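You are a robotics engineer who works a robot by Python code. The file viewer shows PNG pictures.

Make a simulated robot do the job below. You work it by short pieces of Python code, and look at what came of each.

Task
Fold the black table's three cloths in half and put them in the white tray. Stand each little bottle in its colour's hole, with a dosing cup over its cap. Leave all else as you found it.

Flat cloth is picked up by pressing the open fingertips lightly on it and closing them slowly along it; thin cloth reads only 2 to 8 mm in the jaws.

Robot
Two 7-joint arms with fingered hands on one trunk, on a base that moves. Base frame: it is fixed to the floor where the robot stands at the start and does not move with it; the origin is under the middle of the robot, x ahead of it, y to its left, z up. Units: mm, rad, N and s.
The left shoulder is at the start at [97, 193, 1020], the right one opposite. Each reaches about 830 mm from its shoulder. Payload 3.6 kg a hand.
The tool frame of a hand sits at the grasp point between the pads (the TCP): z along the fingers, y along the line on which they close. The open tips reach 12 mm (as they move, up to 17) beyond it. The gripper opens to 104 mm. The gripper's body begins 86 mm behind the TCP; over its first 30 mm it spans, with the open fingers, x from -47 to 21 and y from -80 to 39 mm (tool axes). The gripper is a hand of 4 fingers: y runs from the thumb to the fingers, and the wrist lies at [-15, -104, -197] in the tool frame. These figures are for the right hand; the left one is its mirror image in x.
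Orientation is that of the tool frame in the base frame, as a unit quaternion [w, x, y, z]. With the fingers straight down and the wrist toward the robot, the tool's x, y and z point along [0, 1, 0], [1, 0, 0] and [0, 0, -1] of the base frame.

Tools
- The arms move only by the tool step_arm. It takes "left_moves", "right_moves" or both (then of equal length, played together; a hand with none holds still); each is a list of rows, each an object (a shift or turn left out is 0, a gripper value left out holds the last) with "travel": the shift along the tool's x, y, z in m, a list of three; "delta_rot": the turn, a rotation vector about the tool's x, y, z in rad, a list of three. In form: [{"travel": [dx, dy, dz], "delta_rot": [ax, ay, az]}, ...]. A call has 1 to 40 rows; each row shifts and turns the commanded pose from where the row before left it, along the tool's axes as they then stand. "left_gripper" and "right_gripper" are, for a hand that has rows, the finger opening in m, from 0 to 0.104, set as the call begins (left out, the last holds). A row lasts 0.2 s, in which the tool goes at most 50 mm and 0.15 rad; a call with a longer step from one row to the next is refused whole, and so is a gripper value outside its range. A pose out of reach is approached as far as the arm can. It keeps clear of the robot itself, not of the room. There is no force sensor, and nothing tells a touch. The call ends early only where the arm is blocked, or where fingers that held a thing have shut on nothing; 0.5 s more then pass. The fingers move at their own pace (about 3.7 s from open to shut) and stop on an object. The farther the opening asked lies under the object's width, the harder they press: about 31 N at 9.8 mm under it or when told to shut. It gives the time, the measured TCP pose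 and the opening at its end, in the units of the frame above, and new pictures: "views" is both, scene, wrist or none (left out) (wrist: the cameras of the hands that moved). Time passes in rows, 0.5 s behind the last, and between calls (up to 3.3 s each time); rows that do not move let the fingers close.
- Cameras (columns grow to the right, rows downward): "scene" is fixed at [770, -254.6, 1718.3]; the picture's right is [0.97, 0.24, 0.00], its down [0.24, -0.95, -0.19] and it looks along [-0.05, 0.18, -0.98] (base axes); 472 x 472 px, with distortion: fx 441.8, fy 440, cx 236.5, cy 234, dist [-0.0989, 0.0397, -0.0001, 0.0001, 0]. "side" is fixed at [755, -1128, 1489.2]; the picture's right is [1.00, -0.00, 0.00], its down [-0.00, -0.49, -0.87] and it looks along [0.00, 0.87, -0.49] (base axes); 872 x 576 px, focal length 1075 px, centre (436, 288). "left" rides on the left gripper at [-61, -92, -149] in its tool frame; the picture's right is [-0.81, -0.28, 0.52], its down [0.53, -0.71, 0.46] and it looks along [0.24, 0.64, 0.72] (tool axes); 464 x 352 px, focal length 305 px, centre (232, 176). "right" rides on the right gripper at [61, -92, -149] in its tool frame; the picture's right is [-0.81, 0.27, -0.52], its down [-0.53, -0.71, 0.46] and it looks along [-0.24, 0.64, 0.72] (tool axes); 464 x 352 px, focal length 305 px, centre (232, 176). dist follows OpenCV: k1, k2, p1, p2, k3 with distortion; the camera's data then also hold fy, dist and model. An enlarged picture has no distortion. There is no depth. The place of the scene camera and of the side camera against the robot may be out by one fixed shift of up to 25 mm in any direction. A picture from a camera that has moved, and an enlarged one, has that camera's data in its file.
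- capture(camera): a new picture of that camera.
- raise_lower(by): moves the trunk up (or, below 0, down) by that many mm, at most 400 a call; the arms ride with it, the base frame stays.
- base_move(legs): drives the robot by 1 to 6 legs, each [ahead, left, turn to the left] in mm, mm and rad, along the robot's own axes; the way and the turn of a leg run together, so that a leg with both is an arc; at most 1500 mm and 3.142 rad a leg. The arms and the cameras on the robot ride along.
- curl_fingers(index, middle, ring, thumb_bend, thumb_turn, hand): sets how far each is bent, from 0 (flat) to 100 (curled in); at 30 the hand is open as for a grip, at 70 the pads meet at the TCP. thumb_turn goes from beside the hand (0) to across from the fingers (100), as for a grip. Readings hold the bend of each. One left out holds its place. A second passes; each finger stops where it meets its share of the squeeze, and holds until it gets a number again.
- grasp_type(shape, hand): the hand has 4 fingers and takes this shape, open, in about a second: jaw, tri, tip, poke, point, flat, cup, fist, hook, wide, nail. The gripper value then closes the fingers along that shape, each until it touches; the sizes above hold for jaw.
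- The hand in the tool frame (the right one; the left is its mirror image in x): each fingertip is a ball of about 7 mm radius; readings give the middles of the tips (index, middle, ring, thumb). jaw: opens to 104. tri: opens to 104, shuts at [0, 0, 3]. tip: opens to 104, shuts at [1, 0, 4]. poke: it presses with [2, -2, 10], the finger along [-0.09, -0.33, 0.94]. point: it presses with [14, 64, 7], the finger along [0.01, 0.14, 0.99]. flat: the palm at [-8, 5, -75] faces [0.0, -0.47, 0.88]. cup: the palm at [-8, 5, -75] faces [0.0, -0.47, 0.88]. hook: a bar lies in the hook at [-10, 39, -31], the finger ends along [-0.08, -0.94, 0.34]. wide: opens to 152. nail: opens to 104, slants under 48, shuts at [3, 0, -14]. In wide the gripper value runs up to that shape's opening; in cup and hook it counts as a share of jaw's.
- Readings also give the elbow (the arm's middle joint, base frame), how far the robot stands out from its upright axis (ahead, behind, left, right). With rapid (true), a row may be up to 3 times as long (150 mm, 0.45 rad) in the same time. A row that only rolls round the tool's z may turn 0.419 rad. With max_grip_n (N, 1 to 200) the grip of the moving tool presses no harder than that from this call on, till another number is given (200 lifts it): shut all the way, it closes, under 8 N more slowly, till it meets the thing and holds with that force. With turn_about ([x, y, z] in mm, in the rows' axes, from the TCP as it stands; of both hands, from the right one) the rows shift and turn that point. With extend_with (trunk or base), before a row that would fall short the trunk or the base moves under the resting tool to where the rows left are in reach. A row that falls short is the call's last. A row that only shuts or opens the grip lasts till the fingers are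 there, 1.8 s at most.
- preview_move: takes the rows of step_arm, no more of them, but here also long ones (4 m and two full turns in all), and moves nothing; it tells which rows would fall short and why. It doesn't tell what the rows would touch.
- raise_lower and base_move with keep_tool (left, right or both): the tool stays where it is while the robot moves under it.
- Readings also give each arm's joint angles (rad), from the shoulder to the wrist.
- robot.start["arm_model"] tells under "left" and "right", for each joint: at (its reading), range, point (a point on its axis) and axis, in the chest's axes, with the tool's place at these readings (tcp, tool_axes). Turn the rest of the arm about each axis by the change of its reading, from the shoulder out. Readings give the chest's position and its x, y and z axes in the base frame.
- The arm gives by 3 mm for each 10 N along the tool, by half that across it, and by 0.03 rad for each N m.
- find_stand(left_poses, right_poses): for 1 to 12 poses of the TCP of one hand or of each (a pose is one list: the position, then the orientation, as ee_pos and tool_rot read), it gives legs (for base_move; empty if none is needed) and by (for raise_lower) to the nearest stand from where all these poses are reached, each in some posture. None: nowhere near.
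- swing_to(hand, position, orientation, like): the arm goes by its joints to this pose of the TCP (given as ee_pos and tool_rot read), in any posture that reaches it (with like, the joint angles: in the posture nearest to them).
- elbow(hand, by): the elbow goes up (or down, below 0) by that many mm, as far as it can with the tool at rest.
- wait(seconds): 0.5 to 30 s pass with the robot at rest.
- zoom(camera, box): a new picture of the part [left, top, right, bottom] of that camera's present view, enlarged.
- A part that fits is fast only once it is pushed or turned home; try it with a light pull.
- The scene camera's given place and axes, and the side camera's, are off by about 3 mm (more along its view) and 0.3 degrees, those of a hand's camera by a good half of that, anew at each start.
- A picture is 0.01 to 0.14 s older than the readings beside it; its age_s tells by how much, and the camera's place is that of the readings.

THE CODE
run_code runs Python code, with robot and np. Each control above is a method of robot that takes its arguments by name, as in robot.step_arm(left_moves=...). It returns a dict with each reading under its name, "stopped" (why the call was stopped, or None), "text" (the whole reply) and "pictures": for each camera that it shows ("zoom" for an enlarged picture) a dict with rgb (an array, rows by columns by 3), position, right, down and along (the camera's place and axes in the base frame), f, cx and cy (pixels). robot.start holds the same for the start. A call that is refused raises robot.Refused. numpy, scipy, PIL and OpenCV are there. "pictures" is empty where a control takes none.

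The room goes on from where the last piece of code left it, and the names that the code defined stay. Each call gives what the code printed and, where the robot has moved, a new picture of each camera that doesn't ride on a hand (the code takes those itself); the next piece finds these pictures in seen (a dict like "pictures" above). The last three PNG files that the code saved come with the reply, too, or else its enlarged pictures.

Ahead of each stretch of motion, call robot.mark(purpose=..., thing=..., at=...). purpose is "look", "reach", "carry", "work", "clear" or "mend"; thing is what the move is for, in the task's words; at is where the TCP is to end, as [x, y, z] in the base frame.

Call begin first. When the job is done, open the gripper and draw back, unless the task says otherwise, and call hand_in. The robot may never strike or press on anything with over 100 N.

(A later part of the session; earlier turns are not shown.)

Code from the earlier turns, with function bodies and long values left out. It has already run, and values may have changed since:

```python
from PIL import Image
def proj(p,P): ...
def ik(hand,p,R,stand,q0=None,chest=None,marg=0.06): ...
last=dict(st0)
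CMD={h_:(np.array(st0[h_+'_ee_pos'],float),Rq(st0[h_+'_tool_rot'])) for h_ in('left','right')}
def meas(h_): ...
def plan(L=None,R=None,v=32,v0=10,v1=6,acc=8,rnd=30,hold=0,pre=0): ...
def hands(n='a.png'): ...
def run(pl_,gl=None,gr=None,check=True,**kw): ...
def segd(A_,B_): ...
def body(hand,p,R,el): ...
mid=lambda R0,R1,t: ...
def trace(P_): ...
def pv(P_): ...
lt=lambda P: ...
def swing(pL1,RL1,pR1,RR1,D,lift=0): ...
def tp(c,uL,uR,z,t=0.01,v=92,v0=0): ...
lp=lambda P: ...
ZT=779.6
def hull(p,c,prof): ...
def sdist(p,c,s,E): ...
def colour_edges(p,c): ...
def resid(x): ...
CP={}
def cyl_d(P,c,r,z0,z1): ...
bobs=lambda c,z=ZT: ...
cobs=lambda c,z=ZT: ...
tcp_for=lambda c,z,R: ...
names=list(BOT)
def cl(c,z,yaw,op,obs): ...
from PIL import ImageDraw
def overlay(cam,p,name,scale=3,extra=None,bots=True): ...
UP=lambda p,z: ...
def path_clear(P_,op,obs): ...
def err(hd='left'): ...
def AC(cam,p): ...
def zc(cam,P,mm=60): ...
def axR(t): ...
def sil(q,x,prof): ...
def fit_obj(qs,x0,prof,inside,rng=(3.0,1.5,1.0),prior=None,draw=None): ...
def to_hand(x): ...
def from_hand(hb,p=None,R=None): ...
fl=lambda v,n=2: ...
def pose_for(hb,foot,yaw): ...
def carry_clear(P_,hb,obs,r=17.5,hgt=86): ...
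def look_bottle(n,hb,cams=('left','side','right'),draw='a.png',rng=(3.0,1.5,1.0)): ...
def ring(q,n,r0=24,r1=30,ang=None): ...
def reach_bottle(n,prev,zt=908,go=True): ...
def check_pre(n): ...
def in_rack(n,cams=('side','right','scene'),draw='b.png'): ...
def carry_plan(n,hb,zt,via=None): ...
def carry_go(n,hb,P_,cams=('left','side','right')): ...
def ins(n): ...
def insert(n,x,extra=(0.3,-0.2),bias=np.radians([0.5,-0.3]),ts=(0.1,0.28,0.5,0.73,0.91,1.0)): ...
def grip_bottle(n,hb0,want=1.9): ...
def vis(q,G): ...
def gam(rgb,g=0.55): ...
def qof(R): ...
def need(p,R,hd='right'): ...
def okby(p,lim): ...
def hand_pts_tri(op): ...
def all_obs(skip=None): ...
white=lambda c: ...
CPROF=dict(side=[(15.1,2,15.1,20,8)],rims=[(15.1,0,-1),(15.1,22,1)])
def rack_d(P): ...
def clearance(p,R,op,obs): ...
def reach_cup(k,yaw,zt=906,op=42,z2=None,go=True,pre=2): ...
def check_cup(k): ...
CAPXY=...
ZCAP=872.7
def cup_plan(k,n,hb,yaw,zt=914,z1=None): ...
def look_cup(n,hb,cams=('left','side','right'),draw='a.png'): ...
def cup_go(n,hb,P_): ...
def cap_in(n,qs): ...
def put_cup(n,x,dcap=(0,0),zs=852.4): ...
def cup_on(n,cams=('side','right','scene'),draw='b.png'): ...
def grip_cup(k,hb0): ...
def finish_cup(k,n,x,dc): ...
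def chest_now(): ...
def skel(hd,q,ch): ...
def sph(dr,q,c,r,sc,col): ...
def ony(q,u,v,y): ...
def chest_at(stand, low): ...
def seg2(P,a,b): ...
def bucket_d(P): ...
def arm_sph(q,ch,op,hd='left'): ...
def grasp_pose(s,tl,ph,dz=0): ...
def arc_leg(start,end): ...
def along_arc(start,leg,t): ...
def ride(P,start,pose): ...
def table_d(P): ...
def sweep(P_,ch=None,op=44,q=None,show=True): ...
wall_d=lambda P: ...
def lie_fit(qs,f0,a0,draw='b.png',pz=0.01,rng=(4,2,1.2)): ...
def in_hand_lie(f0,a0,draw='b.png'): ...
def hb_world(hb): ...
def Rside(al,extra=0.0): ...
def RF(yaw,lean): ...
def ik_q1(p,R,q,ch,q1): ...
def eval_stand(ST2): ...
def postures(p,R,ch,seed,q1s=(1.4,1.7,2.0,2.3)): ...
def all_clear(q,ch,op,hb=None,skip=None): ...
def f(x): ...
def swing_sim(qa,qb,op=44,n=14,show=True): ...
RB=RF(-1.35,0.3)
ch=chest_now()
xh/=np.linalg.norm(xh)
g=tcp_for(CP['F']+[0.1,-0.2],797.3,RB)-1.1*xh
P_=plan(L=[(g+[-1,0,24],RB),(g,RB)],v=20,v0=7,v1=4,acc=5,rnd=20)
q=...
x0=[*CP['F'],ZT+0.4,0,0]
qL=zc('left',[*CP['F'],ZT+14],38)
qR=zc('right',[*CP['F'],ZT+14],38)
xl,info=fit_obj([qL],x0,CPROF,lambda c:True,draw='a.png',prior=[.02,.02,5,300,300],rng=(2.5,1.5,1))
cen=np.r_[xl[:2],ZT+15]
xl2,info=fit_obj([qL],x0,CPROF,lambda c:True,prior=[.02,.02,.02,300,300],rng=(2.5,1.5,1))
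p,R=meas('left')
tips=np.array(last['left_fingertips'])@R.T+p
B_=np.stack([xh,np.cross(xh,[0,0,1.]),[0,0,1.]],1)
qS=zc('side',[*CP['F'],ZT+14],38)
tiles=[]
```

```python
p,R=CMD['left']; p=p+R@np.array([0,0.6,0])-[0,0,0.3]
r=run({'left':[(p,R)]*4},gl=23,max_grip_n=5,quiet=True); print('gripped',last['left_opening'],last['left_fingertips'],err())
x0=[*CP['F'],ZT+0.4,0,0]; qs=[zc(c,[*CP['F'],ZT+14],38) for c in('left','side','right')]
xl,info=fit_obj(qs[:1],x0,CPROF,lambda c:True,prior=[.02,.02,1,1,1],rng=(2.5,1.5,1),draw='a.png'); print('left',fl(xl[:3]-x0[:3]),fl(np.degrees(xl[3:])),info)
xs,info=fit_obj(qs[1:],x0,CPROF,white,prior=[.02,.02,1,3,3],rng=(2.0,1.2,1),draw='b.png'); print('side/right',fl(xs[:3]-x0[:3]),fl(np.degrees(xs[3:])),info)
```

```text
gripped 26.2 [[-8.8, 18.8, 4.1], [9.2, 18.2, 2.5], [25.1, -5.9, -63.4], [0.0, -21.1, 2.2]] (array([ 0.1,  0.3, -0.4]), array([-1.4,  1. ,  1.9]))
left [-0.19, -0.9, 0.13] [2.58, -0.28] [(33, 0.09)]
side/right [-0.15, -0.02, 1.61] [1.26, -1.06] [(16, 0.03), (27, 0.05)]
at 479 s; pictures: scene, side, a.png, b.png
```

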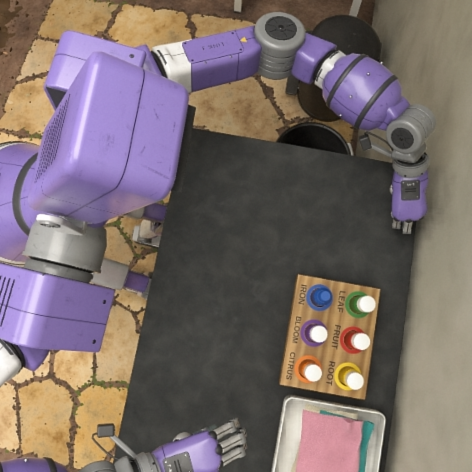

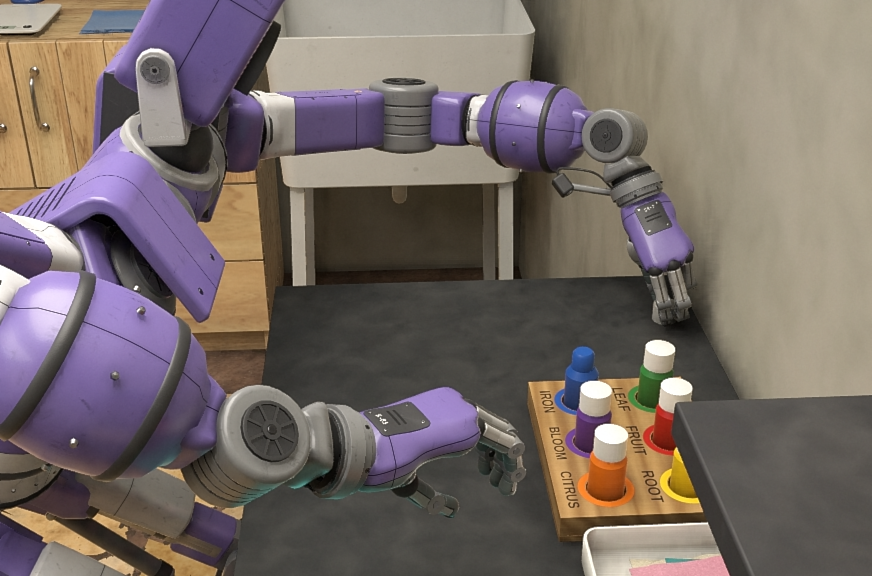

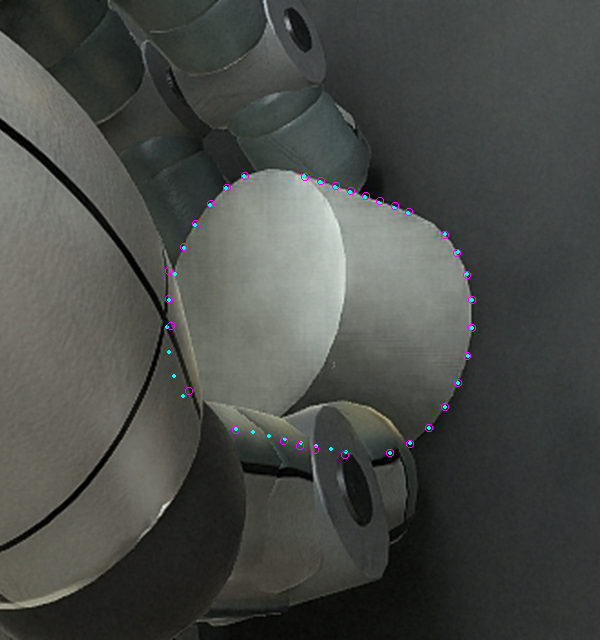

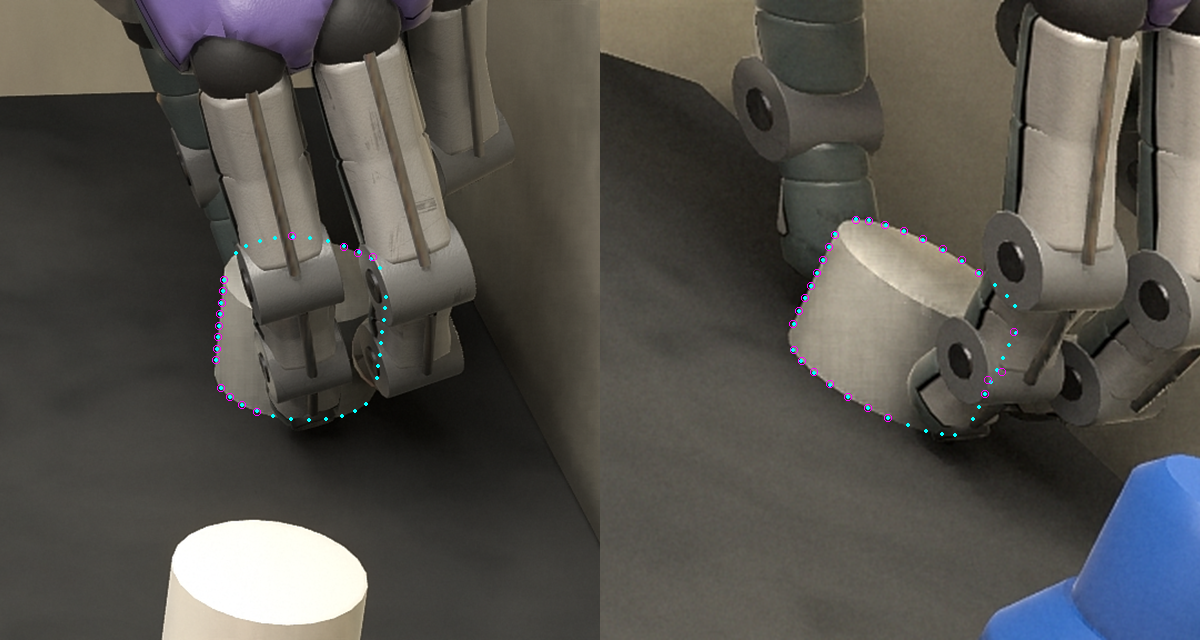

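```python
hbc=to_hand(xs); print(fl(hbc[0]),fl(hbc[1],3))
p1,R1=CMD['left']; p2,R2=pose_for(hbc,[*CAPXY['blue'],ZCAP+6],-0.8); print(fl(p2))
P_=plan(L=[(p1+[-8,-2,40],R1),(p1+[-45,-55,105],mid(R1,R2,0.25) if mid.__code__.co_argcount==3 else R1),(UP(p2,914),R2),(p2,R2)],v=32,v0=5,v1=4,acc=5,rnd=24)
o=all_obs('F'); print(len(P_['left']),pv(P_)); print(carry_clear(P_,hbc,o,15.1,22))
q=np.array(last['left_joint angles']); cs=[]
for pp,RR in P_['left']:
    q,e,el=ik('left',pp,RR,None,q,ch); c=all_clear(q,ch,26,None,'F'); cs.append(c); print(c,fl(el,0),fl(q,1))
```

```text
[-3.71, 0.23, 14.54] [0.272, 0.019, -0.962]
[921.88, -173.82, 893.69]
16 every row is in reach
[188, 187, 185, 180, 169, 153, 135, 111, 85, 62, 47, 27, 24, 22, 11, 6]
{'p': [1056.0, 44.0, 802.0], 'table': 7, 'rack': 130, 'things': 148, 'wall': 20} [724.0, 250.0, 979.0] [2.0, 0.7, -1.3, 1.2, 1.7, -1.0, -1.0]
{'p': [1054.0, 44.0, 810.0], 'table': 16, 'rack': 131, 'things': 148, 'wall': 21} [724.0, 252.0, 983.0] [2.0, 0.7, -1.3, 1.2, 1.7, -1.0, -1.0]
{'p': [1051.0, 43.0, 823.0], 'table': 28, 'rack': 133, 'things': 148, 'wall': 24} [723.0, 254.0, 988.0] [2.1, 0.7, -1.3, 1.3, 1.7, -1.1, -1.0]
{'p': [1047.0, 39.0, 838.0], 'table': 43, 'rack': 134, 'things': 146, 'wall': 29} [722.0, 256.0, 995.0] [2.1, 0.7, -1.3, 1.3, 1.7, -1.1, -1.0]
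{'p': [1039.0, 29.0, 854.0], 'table': 60, 'rack': 132, 'things': 138, 'wall': 36} [721.0, 259.0, 1003.0] [2.1, 0.7, -1.3, 1.4, 1.7, -1.1, -0.8]
{'p': [1029.0, 14.0, 872.0], 'table': 78, 'rack': 127, 'things': 126, 'wall': 47} [720.0, 260.0, 1012.0] [2.1, 0.7, -1.3, 1.5, 1.7, -1.1, -0.7]
{'p': [1016.0, -4.0, 893.0], 'table': 99, 'rack': 124, 'things': 113, 'wall': 59} [721.0, 259.0, 1023.0] [2.2, 0.7, -1.3, 1.5, 1.6, -1.1, -0.5]
{'p': [1002.0, -29.0, 903.0], 'table': 109, 'rack': 113, 'things': 93, 'wall': 73} [724.0, 255.0, 1031.0] [2.2, 0.7, -1.4, 1.6, 1.5, -1.1, -0.4]
{'p': [986.0, -57.0, 905.0], 'table': 111, 'rack': 98, 'things': 70, 'wall': 89} [731.0, 245.0, 1036.0] [2.2, 0.7, -1.4, 1.7, 1.4, -1.1, -0.1]
{'p': [971.0, -85.0, 907.0], 'table': 113, 'rack': 88, 'things': 52, 'wall': 104} [739.0, 231.0, 1041.0] [2.3, 0.6, -1.4, 1.8, 1.3, -1.1, 0.1]
{'p': [956.0, -113.0, 910.0], 'table': 115, 'rack': 86, 'things': 41, 'wall': 120} [749.0, 213.0, 1047.0] [2.3, 0.5, -1.4, 1.8, 1.2, -1.2, 0.3]
{'p': [941.0, -138.0, 911.0], 'table': 117, 'rack': 87, 'things': 30, 'wall': 135} [758.0, 193.0, 1052.0] [2.3, 0.5, -1.4, 1.8, 1.2, -1.3, 0.4]
{'p': [930.0, -160.0, 913.0], 'table': 119, 'rack': 89, 'things': 27, 'wall': 147} [765.0, 173.0, 1058.0] [2.3, 0.4, -1.4, 1.9, 1.1, -1.3, 0.6]
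{'p': [923.0, -172.0, 910.0], 'table': 116, 'rack': 86, 'things': 25, 'wall': 154} [769.0, 160.0, 1059.0] [2.3, 0.4, -1.4, 1.9, 1.1, -1.3, 0.6]
{'p': [922.0, -174.0, 899.0], 'table': 105, 'rack': 75, 'things': 15, 'wall': 155} [770.0, 160.0, 1053.0] [2.3, 0.4, -1.4, 1.9, 1.1, -1.3, 0.6]
{'p': [922.0, -174.0, 894.0], 'table': 100, 'rack': 70, 'things': 11, 'wall': 155} [770.0, 160.0, 1050.0] [2.3, 0.4, -1.5, 1.9, 1.1, -1.3, 0.7]
at 479 s; pictures: scene, side
```

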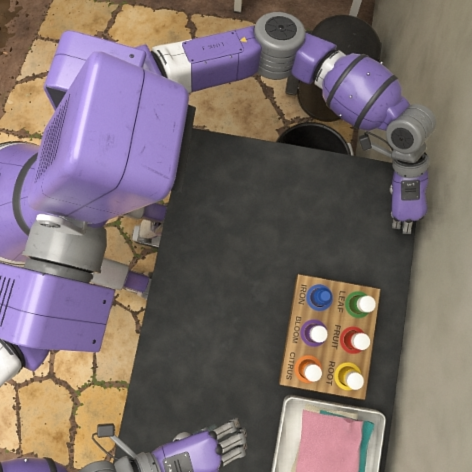

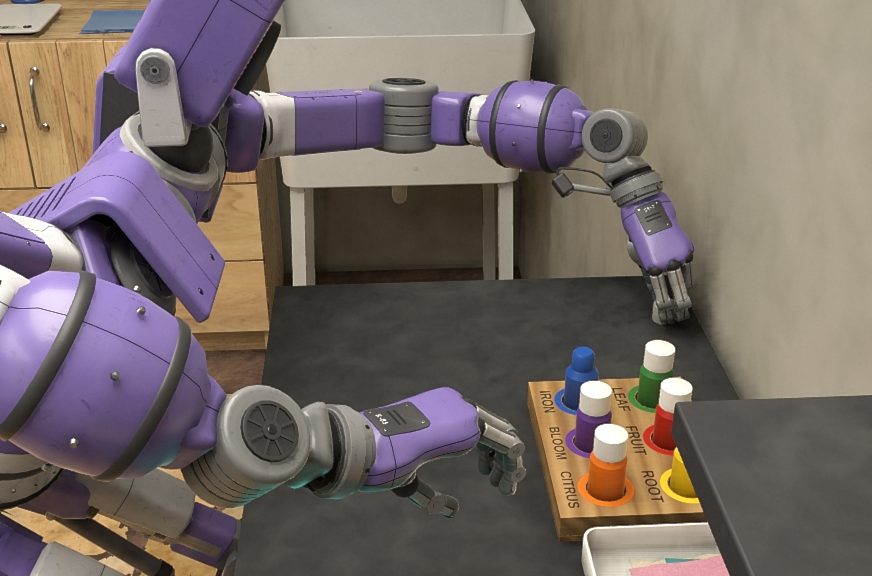

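```python
x,qs=cup_go('blue',hbc,P_)
dc=cap_in('blue',qs)
```

```text
t 482.7 stopped None
  left [ 922.  -174.2  893.8] err [ 0.1 -0.4  0.1] rot [-0.  3.  1.] open 24.3 el [769.0, 161.0, 1058.0]
(array([ 0.1, -0.4,  0.1]), array([-0.1,  2.7,  1.3])) [[-8.8, 18.8, 4.1], [9.2, 18.2, 2.5], [25.6, -5.4, -60.3], [-0.3, -21.1, 3.5]] 24.3
moved in hand [-0.63, -0.95, -0.7] tilt [0.57, -1.34] [(27, 0.13), (29, 0.11), (29, 0.08)] | off cap [-0.55, -1.33] mouth z 878.1
cap seen off [-0.21, -1.09] [(18, 0.19), (17, 0.28), (12, 0.28)]
at 483 s; pictures: scene, side, a.png
```

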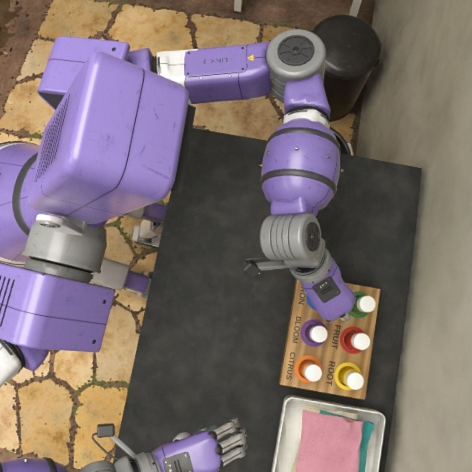

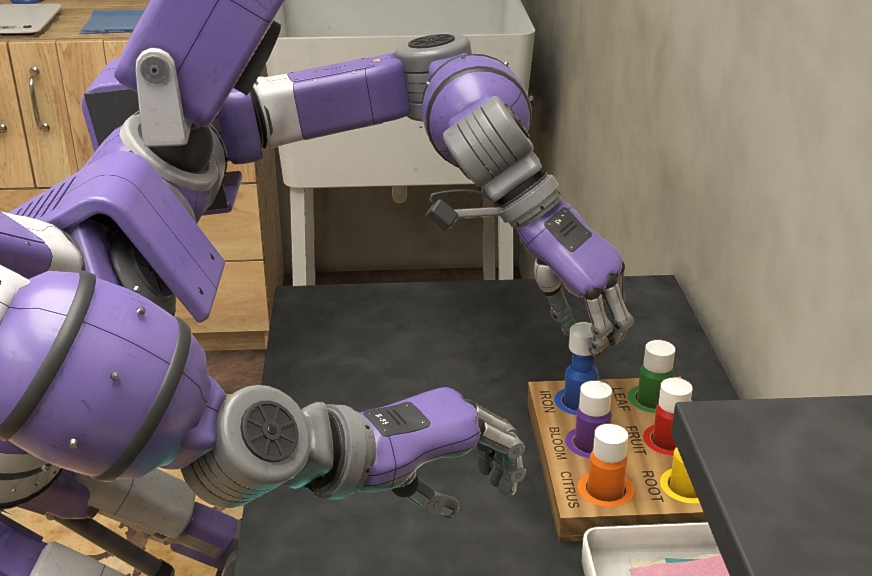

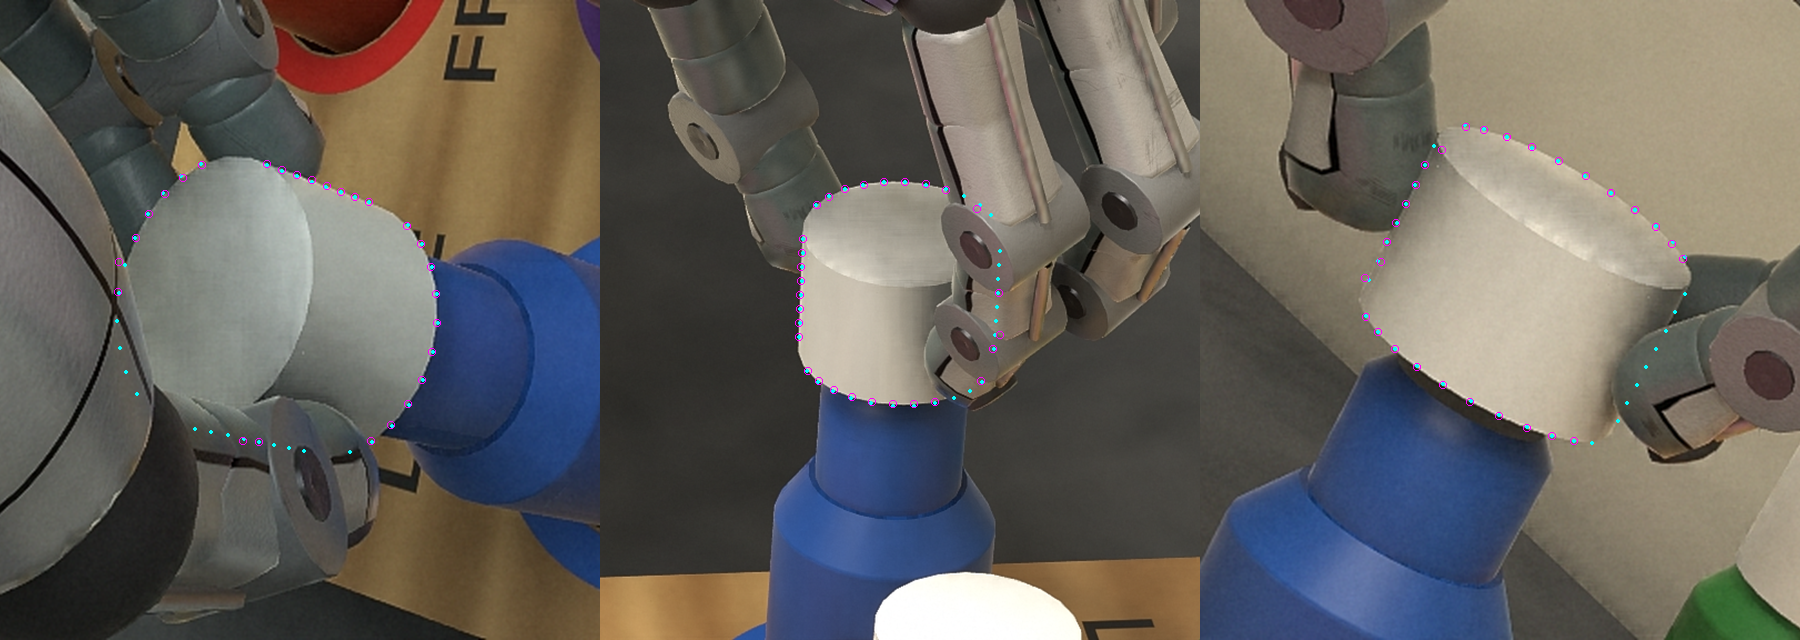

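```python
finish_cup('F','blue',x,dc*0.8)
```

```text
t 484.4 stopped None
  left [ 922.1 -173.5  868.6] err [-0.2 -0.1  0.7] rot [-1.  0.  1.] open 25.0 el [770.0, 162.0, 1047.0]
(array([-0.2, -0.1,  0.7]), array([-1.2,  0.1,  1. ])) [[-8.8, 18.8, 4.1], [9.2, 18.2, 2.5], [25.3, -5.1, -62.6], [-0.5, -19.6, 2.8]] 25.0
moved in hand [-0.33, -0.11, 0.65] tilt [0.59, 0.62] [(29, 0.1), (30, 0.11), (30, 0.09)] | off cap [-0.74, -0.75] mouth z 853.6
at 484 s; pictures: scene, side, c.png
```

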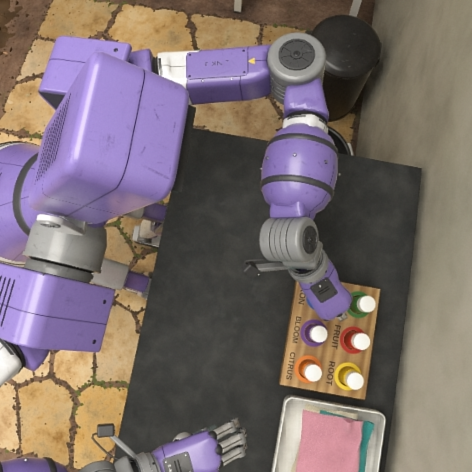

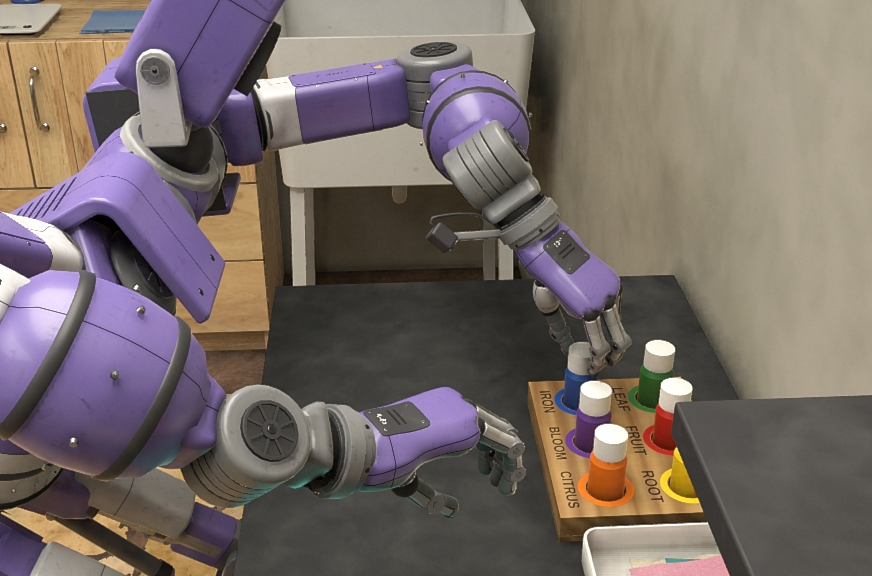

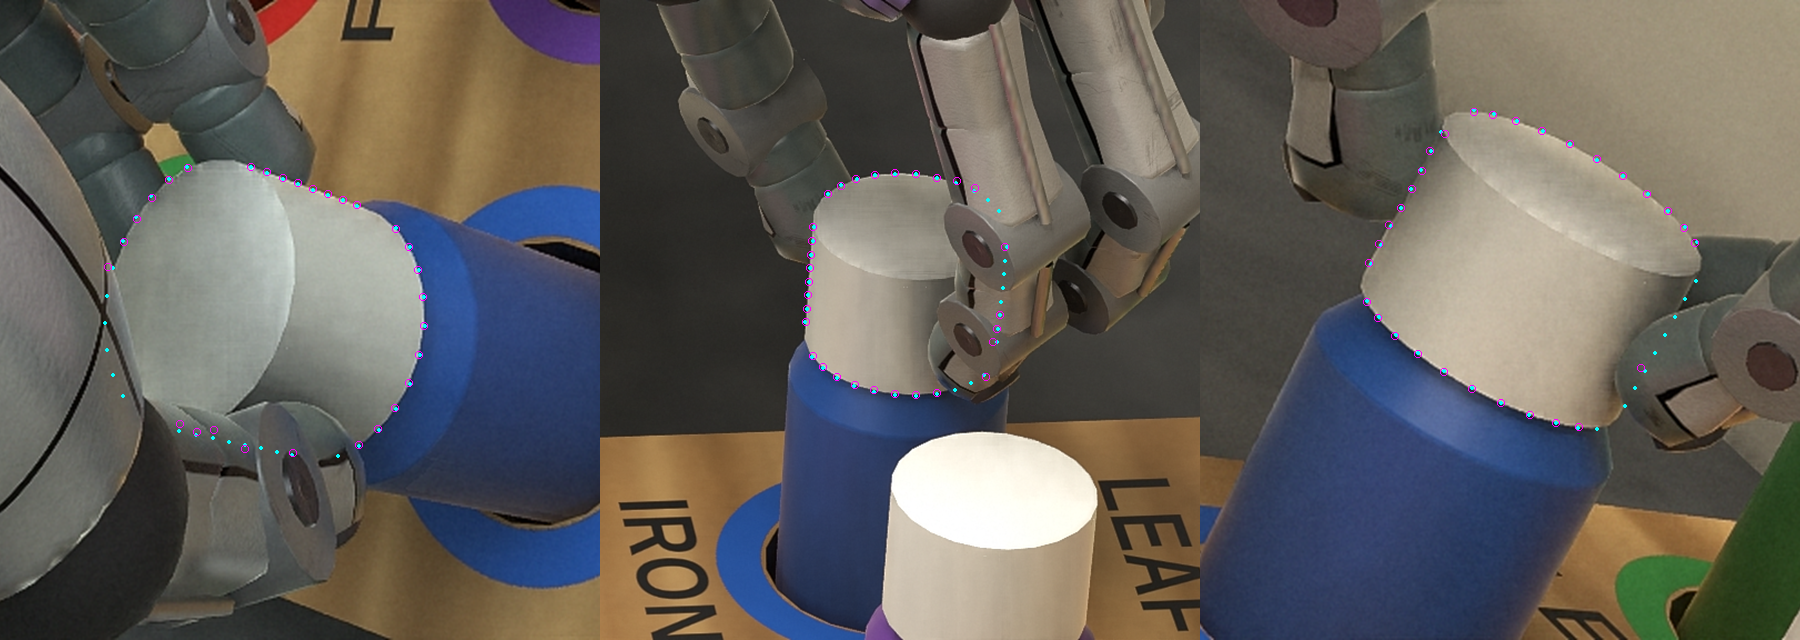

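```python
p1,R1=CMD['left']; pe=p1+[-45,45,85]
P_=plan(L=[(p1+[0,0,40],R1),(pe,R1)],v=28,v0=6,v1=8,acc=6,rnd=20,pre=4)
print(pv(P_),path_clear(P_,43,all_obs()))
robot.mark(purpose='clear',thing='dosing cup on the blue bottle',at=pe.round().tolist())
r=run(P_,gl=44); print(err(),last['left_opening'])
for n in ['orange','yellow','purple','red','green']:
    xx=cup_on(n,draw=None)
xx=cup_on('blue')
```

```text
every row is in reach [7, 7, 7, 7, 7, 7, 9, 18, 31, 45, 56, 64]
t 488.3 stopped None
  left [ 876.6 -128.4  952.8] err [-0.7 -0.  -0.1] rot [-1.  0. -1.] open 44.2 el [745.0, 206.0, 1093.0]
(array([-0.7, -0. , -0.1]), array([-0.9,  0.2, -0.9])) 44.2
orange cup off cap [0.35, -0.37] mouth z 852.5 tilt [-0.73, 0.14] [(30, 0.05), (35, 0.49), (38, 0.08)]
yellow cup off cap [-0.56, -0.8] mouth z 852.5 tilt [0.63, -2.47] [(0, None), (37, 0.21), (37, 0.19)]
purple cup off cap [-0.16, 0.45] mouth z 852.5 tilt [-0.32, -0.02] [(29, 0.06), (33, 0.35), (38, 0.06)]
red cup off cap [-0.28, 0.63] mouth z 852.6 tilt [-0.4, 0.08] [(31, 0.13), (31, 0.22), (38, 0.07)]
green cup off cap [0.52, -0.37] mouth z 852.8 tilt [-0.12, 0.51] [(38, 0.1), (36, 0.33), (38, 0.07)]
blue cup off cap [0.08, 0.63] mouth z 852.7 tilt [-0.4, -0.17] [(36, 0.06), (37, 0.36), (33, 0.17)]
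at 488 s; pictures: scene, side, b.png
```

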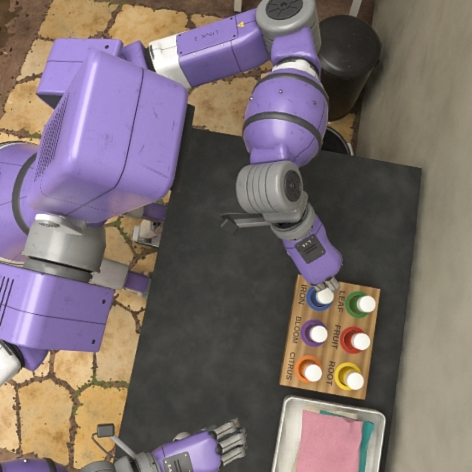

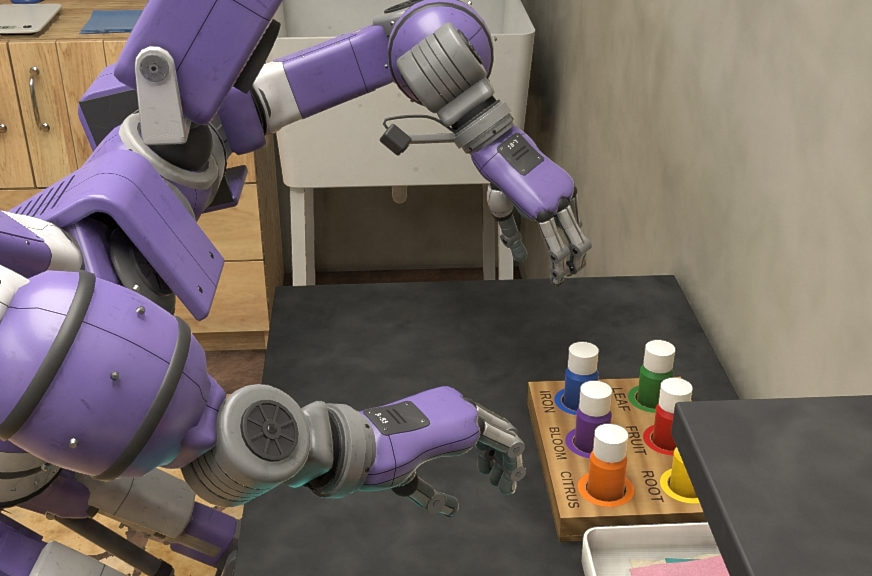

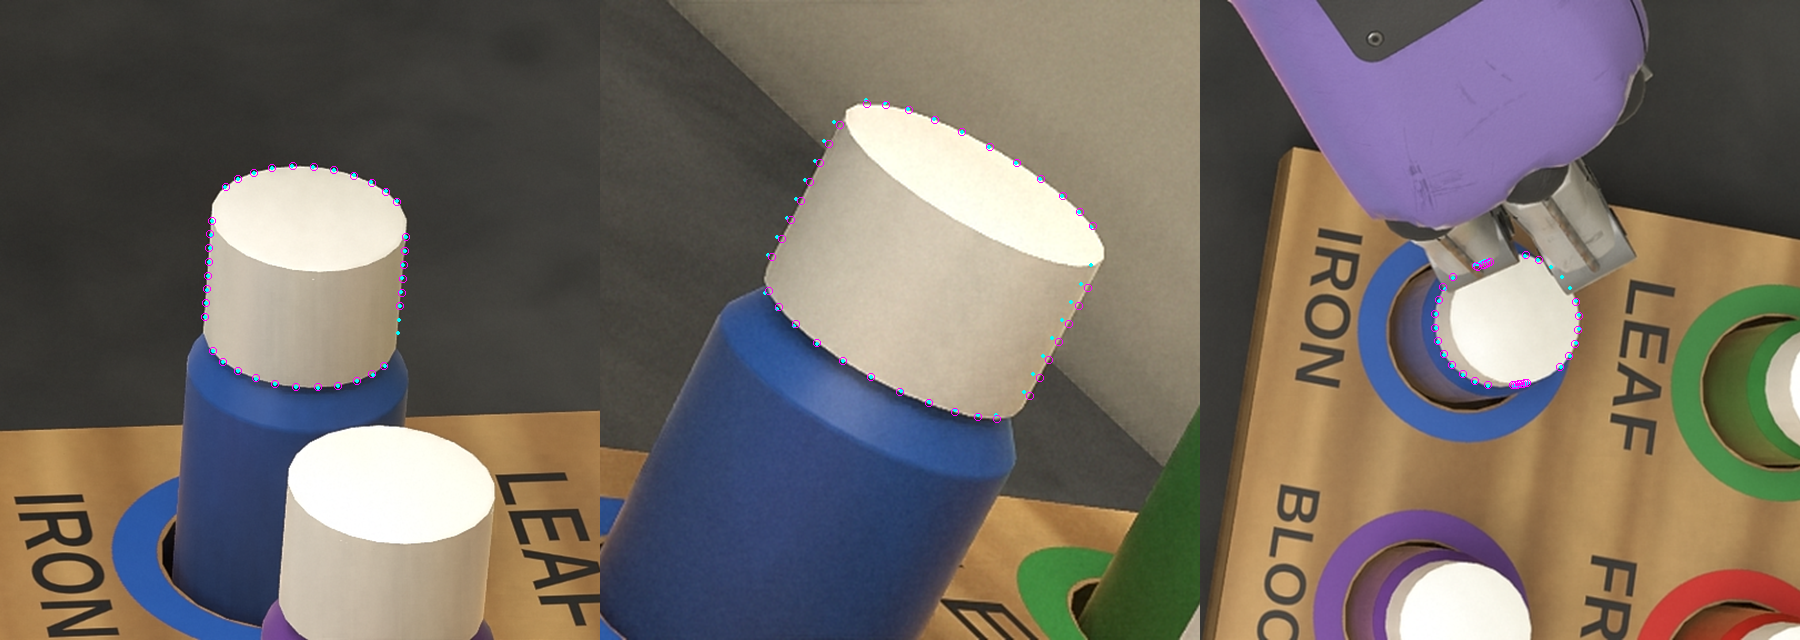

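```python
s0=robot.start['pictures']
a=robot.capture(camera='scene')['pictures']['scene']['rgb']; b=robot.capture(camera='side')['pictures']['side']['rgb']
Image.fromarray(np.hstack([s0['scene']['rgb'],a])).resize((1888,944),Image.LANCZOS).save('a.png')
Image.fromarray(np.hstack([s0['side']['rgb'],b])).save('b.png')
z1=robot.zoom(camera='scene',box=[260,345,386,471])['pictures']['zoom']['rgb']
rc=robot.capture(camera='right')['pictures']['right']['rgb']; lc=robot.capture(camera='left')['pictures']['left']['rgb']
Image.fromarray(np.hstack([np.array(Image.fromarray(z1).resize((528,528))),np.array(Image.fromarray(rc).resize((696,528))),np.array(Image.fromarray(lc).resize((696,528)))])).save('c.png')
```

```text
at 488 s; pictures: a.png, b.png, c.png
```

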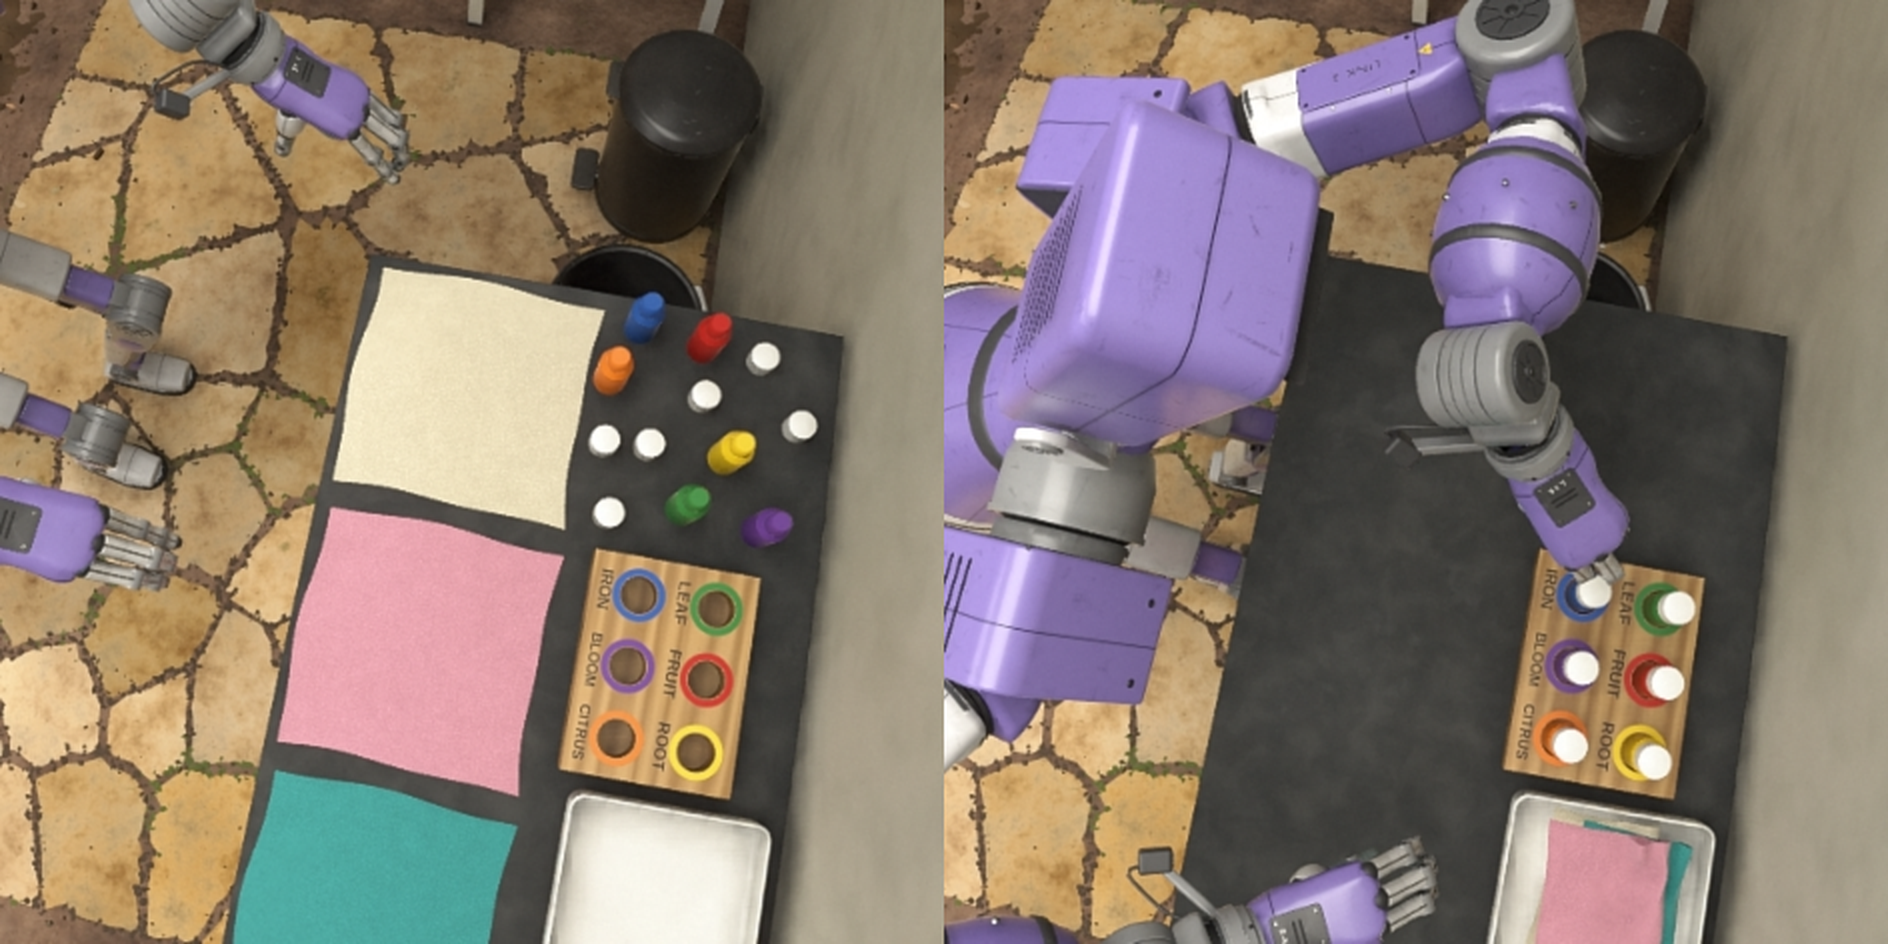

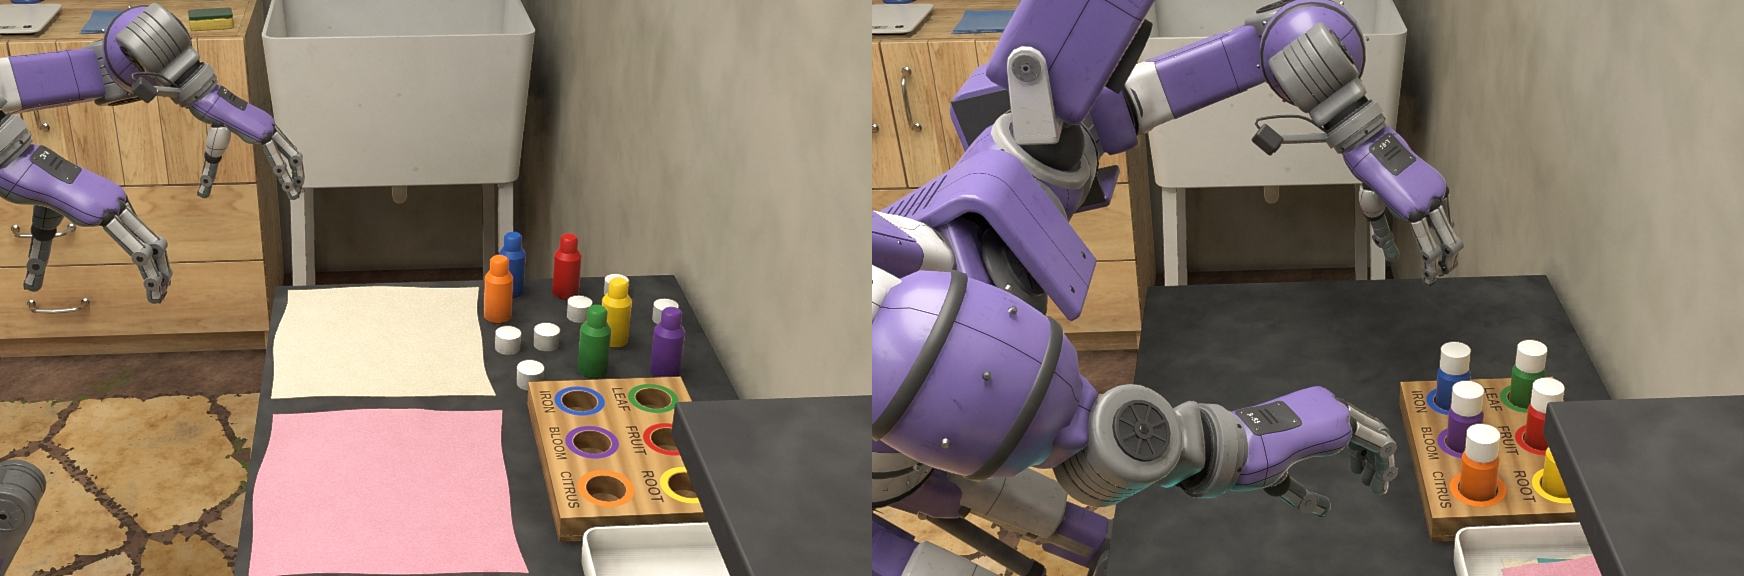

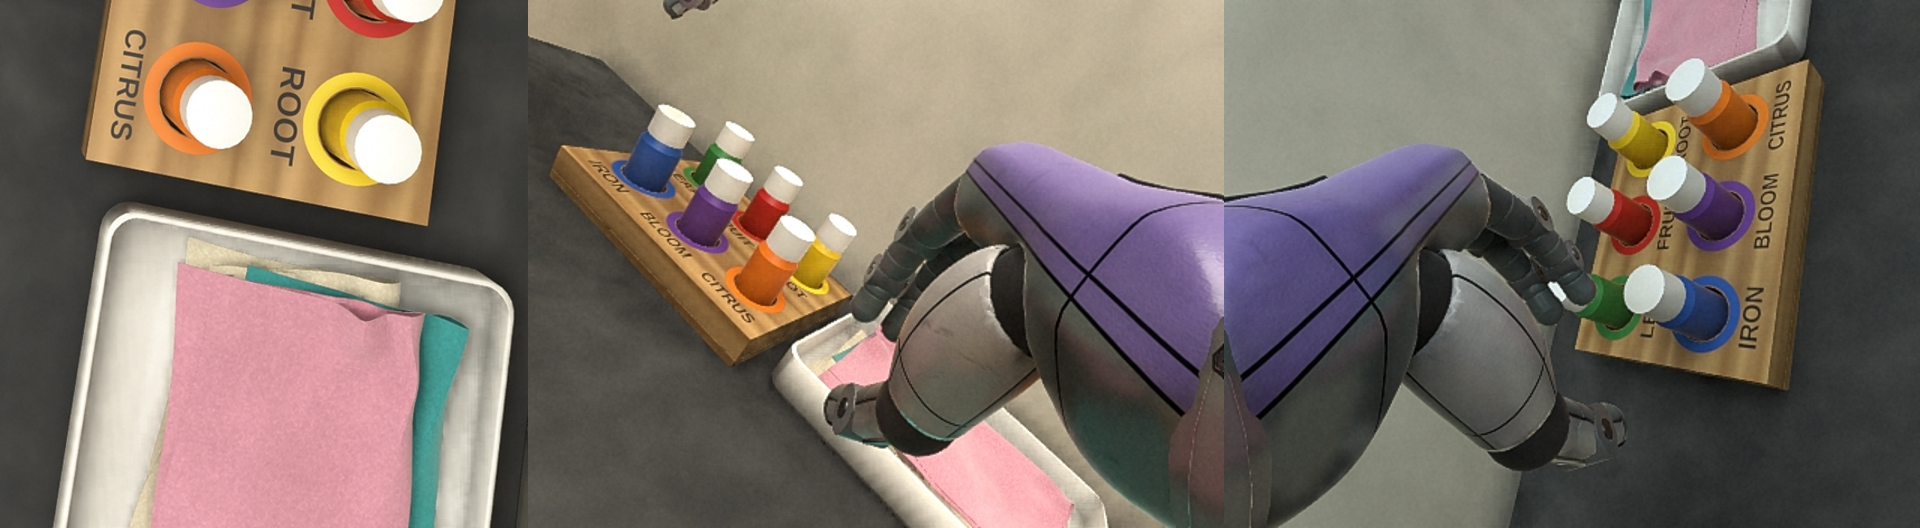

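```python
pl,Rl=CMD['left']; pr,Rr=CMD['right']
pl2=pl+[-60,110,20]; pr2=pr+[-12,-15,40]
P_=plan(L=[(pl2,Rl)],R=[(pr2,Rr)],v=26,v0=8,v1=6,acc=6,rnd=20)
print(pv(P_),len(P_['left']))
robot.mark(purpose='clear',thing='both hands, away from the bottles and the tray',at=pl2.round().tolist())
r=run(P_,gl=85,gr=75); print(last['left_opening'],last['right_opening'],last['left_ee_pos'],last['right_ee_pos'])
for n in names: xx=cup_on(n,cams=('side','scene','right') if n!='yellow' else ('scene','right'),draw=None)
a_,b_=hands('a.png')
```

```text
every row is in reach 8
t 490.3 stopped None
  left [817.7 -18.5 972.9] err [ 0.4 -0.1  0. ] rot [-1.  0.  1.] open 84.8 el [668.0, 306.0, 1082.0]
  right [ 781.2 -457.2  955.1] err [ 0.4 -0.2 -0.5] rot [-0.  0.  0.] open 74.2 el [392.0, -522.0, 1241.0]
84.8 74.2 [817.7, -18.5, 972.9] [781.2, -457.2, 955.1]
blue cup off cap [0.0, 0.77] mouth z 852.8 tilt [-0.26, -0.01] [(33, 0.06), (38, 0.09), (30, 0.42)]
red cup off cap [-0.24, 0.46] mouth z 852.9 tilt [-0.71, -0.15] [(30, 0.14), (38, 0.15), (36, 0.35)]
orange cup off cap [0.51, -0.7] mouth z 852.7 tilt [-1.56, -0.43] [(31, 0.06), (38, 0.15), (36, 0.24)]
yellow cup off cap [-0.67, -0.75] mouth z 853.1 tilt [0.41, -2.53] [(38, 0.18), (37, 0.25)]
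green cup off cap [0.56, -0.45] mouth z 853.0 tilt [-0.25, 0.2] [(38, 0.13), (38, 0.1), (37, 0.4)]
purple cup off cap [-0.14, 0.42] mouth z 852.7 tilt [-0.37, -0.08] [(28, 0.06), (38, 0.09), (32, 0.38)]
at 490 s; pictures: scene, side, a.png
```

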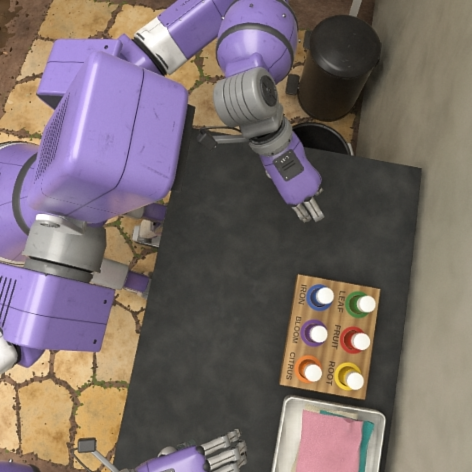

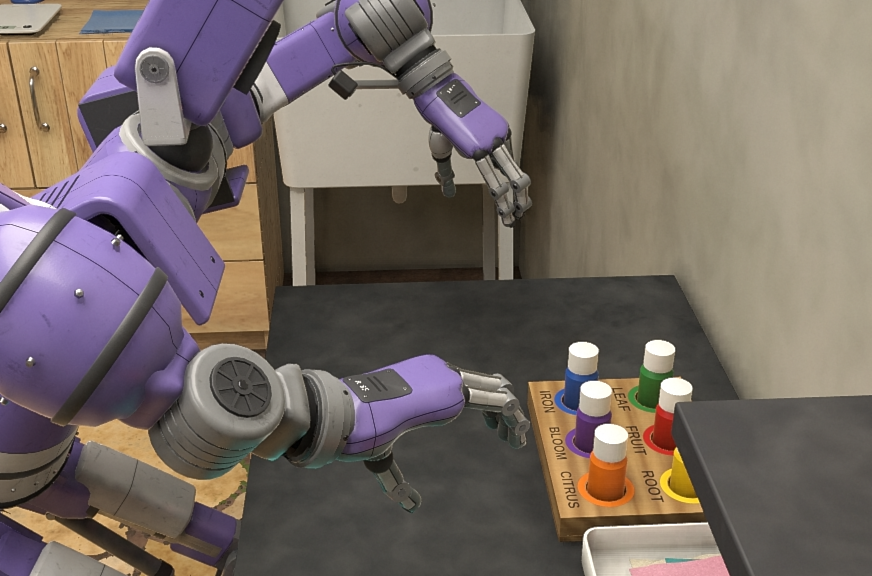

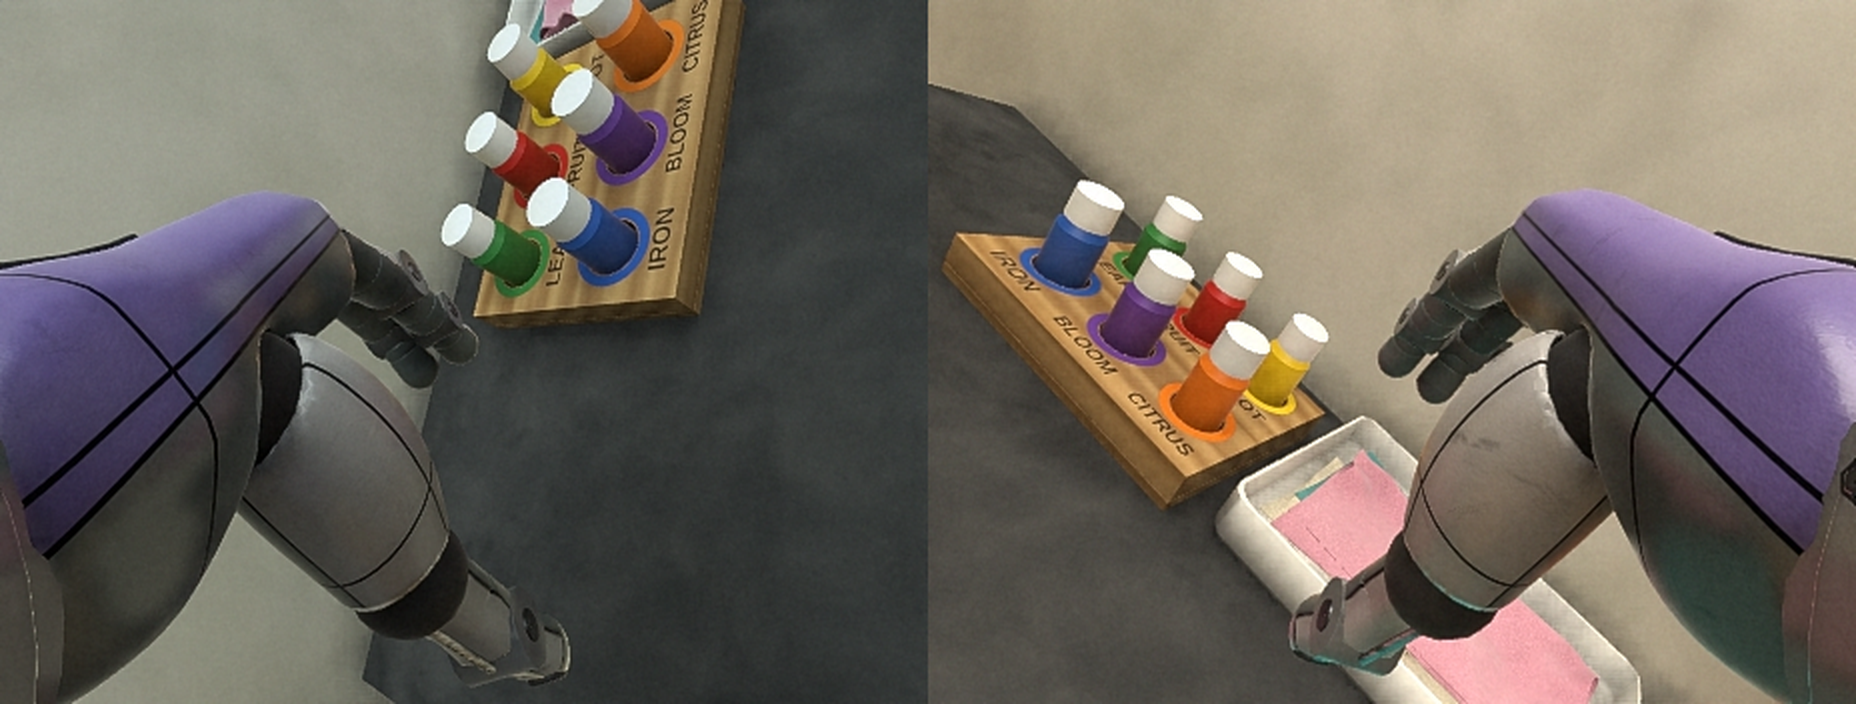

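Request:
hand_in()

```text
Handed in.
```

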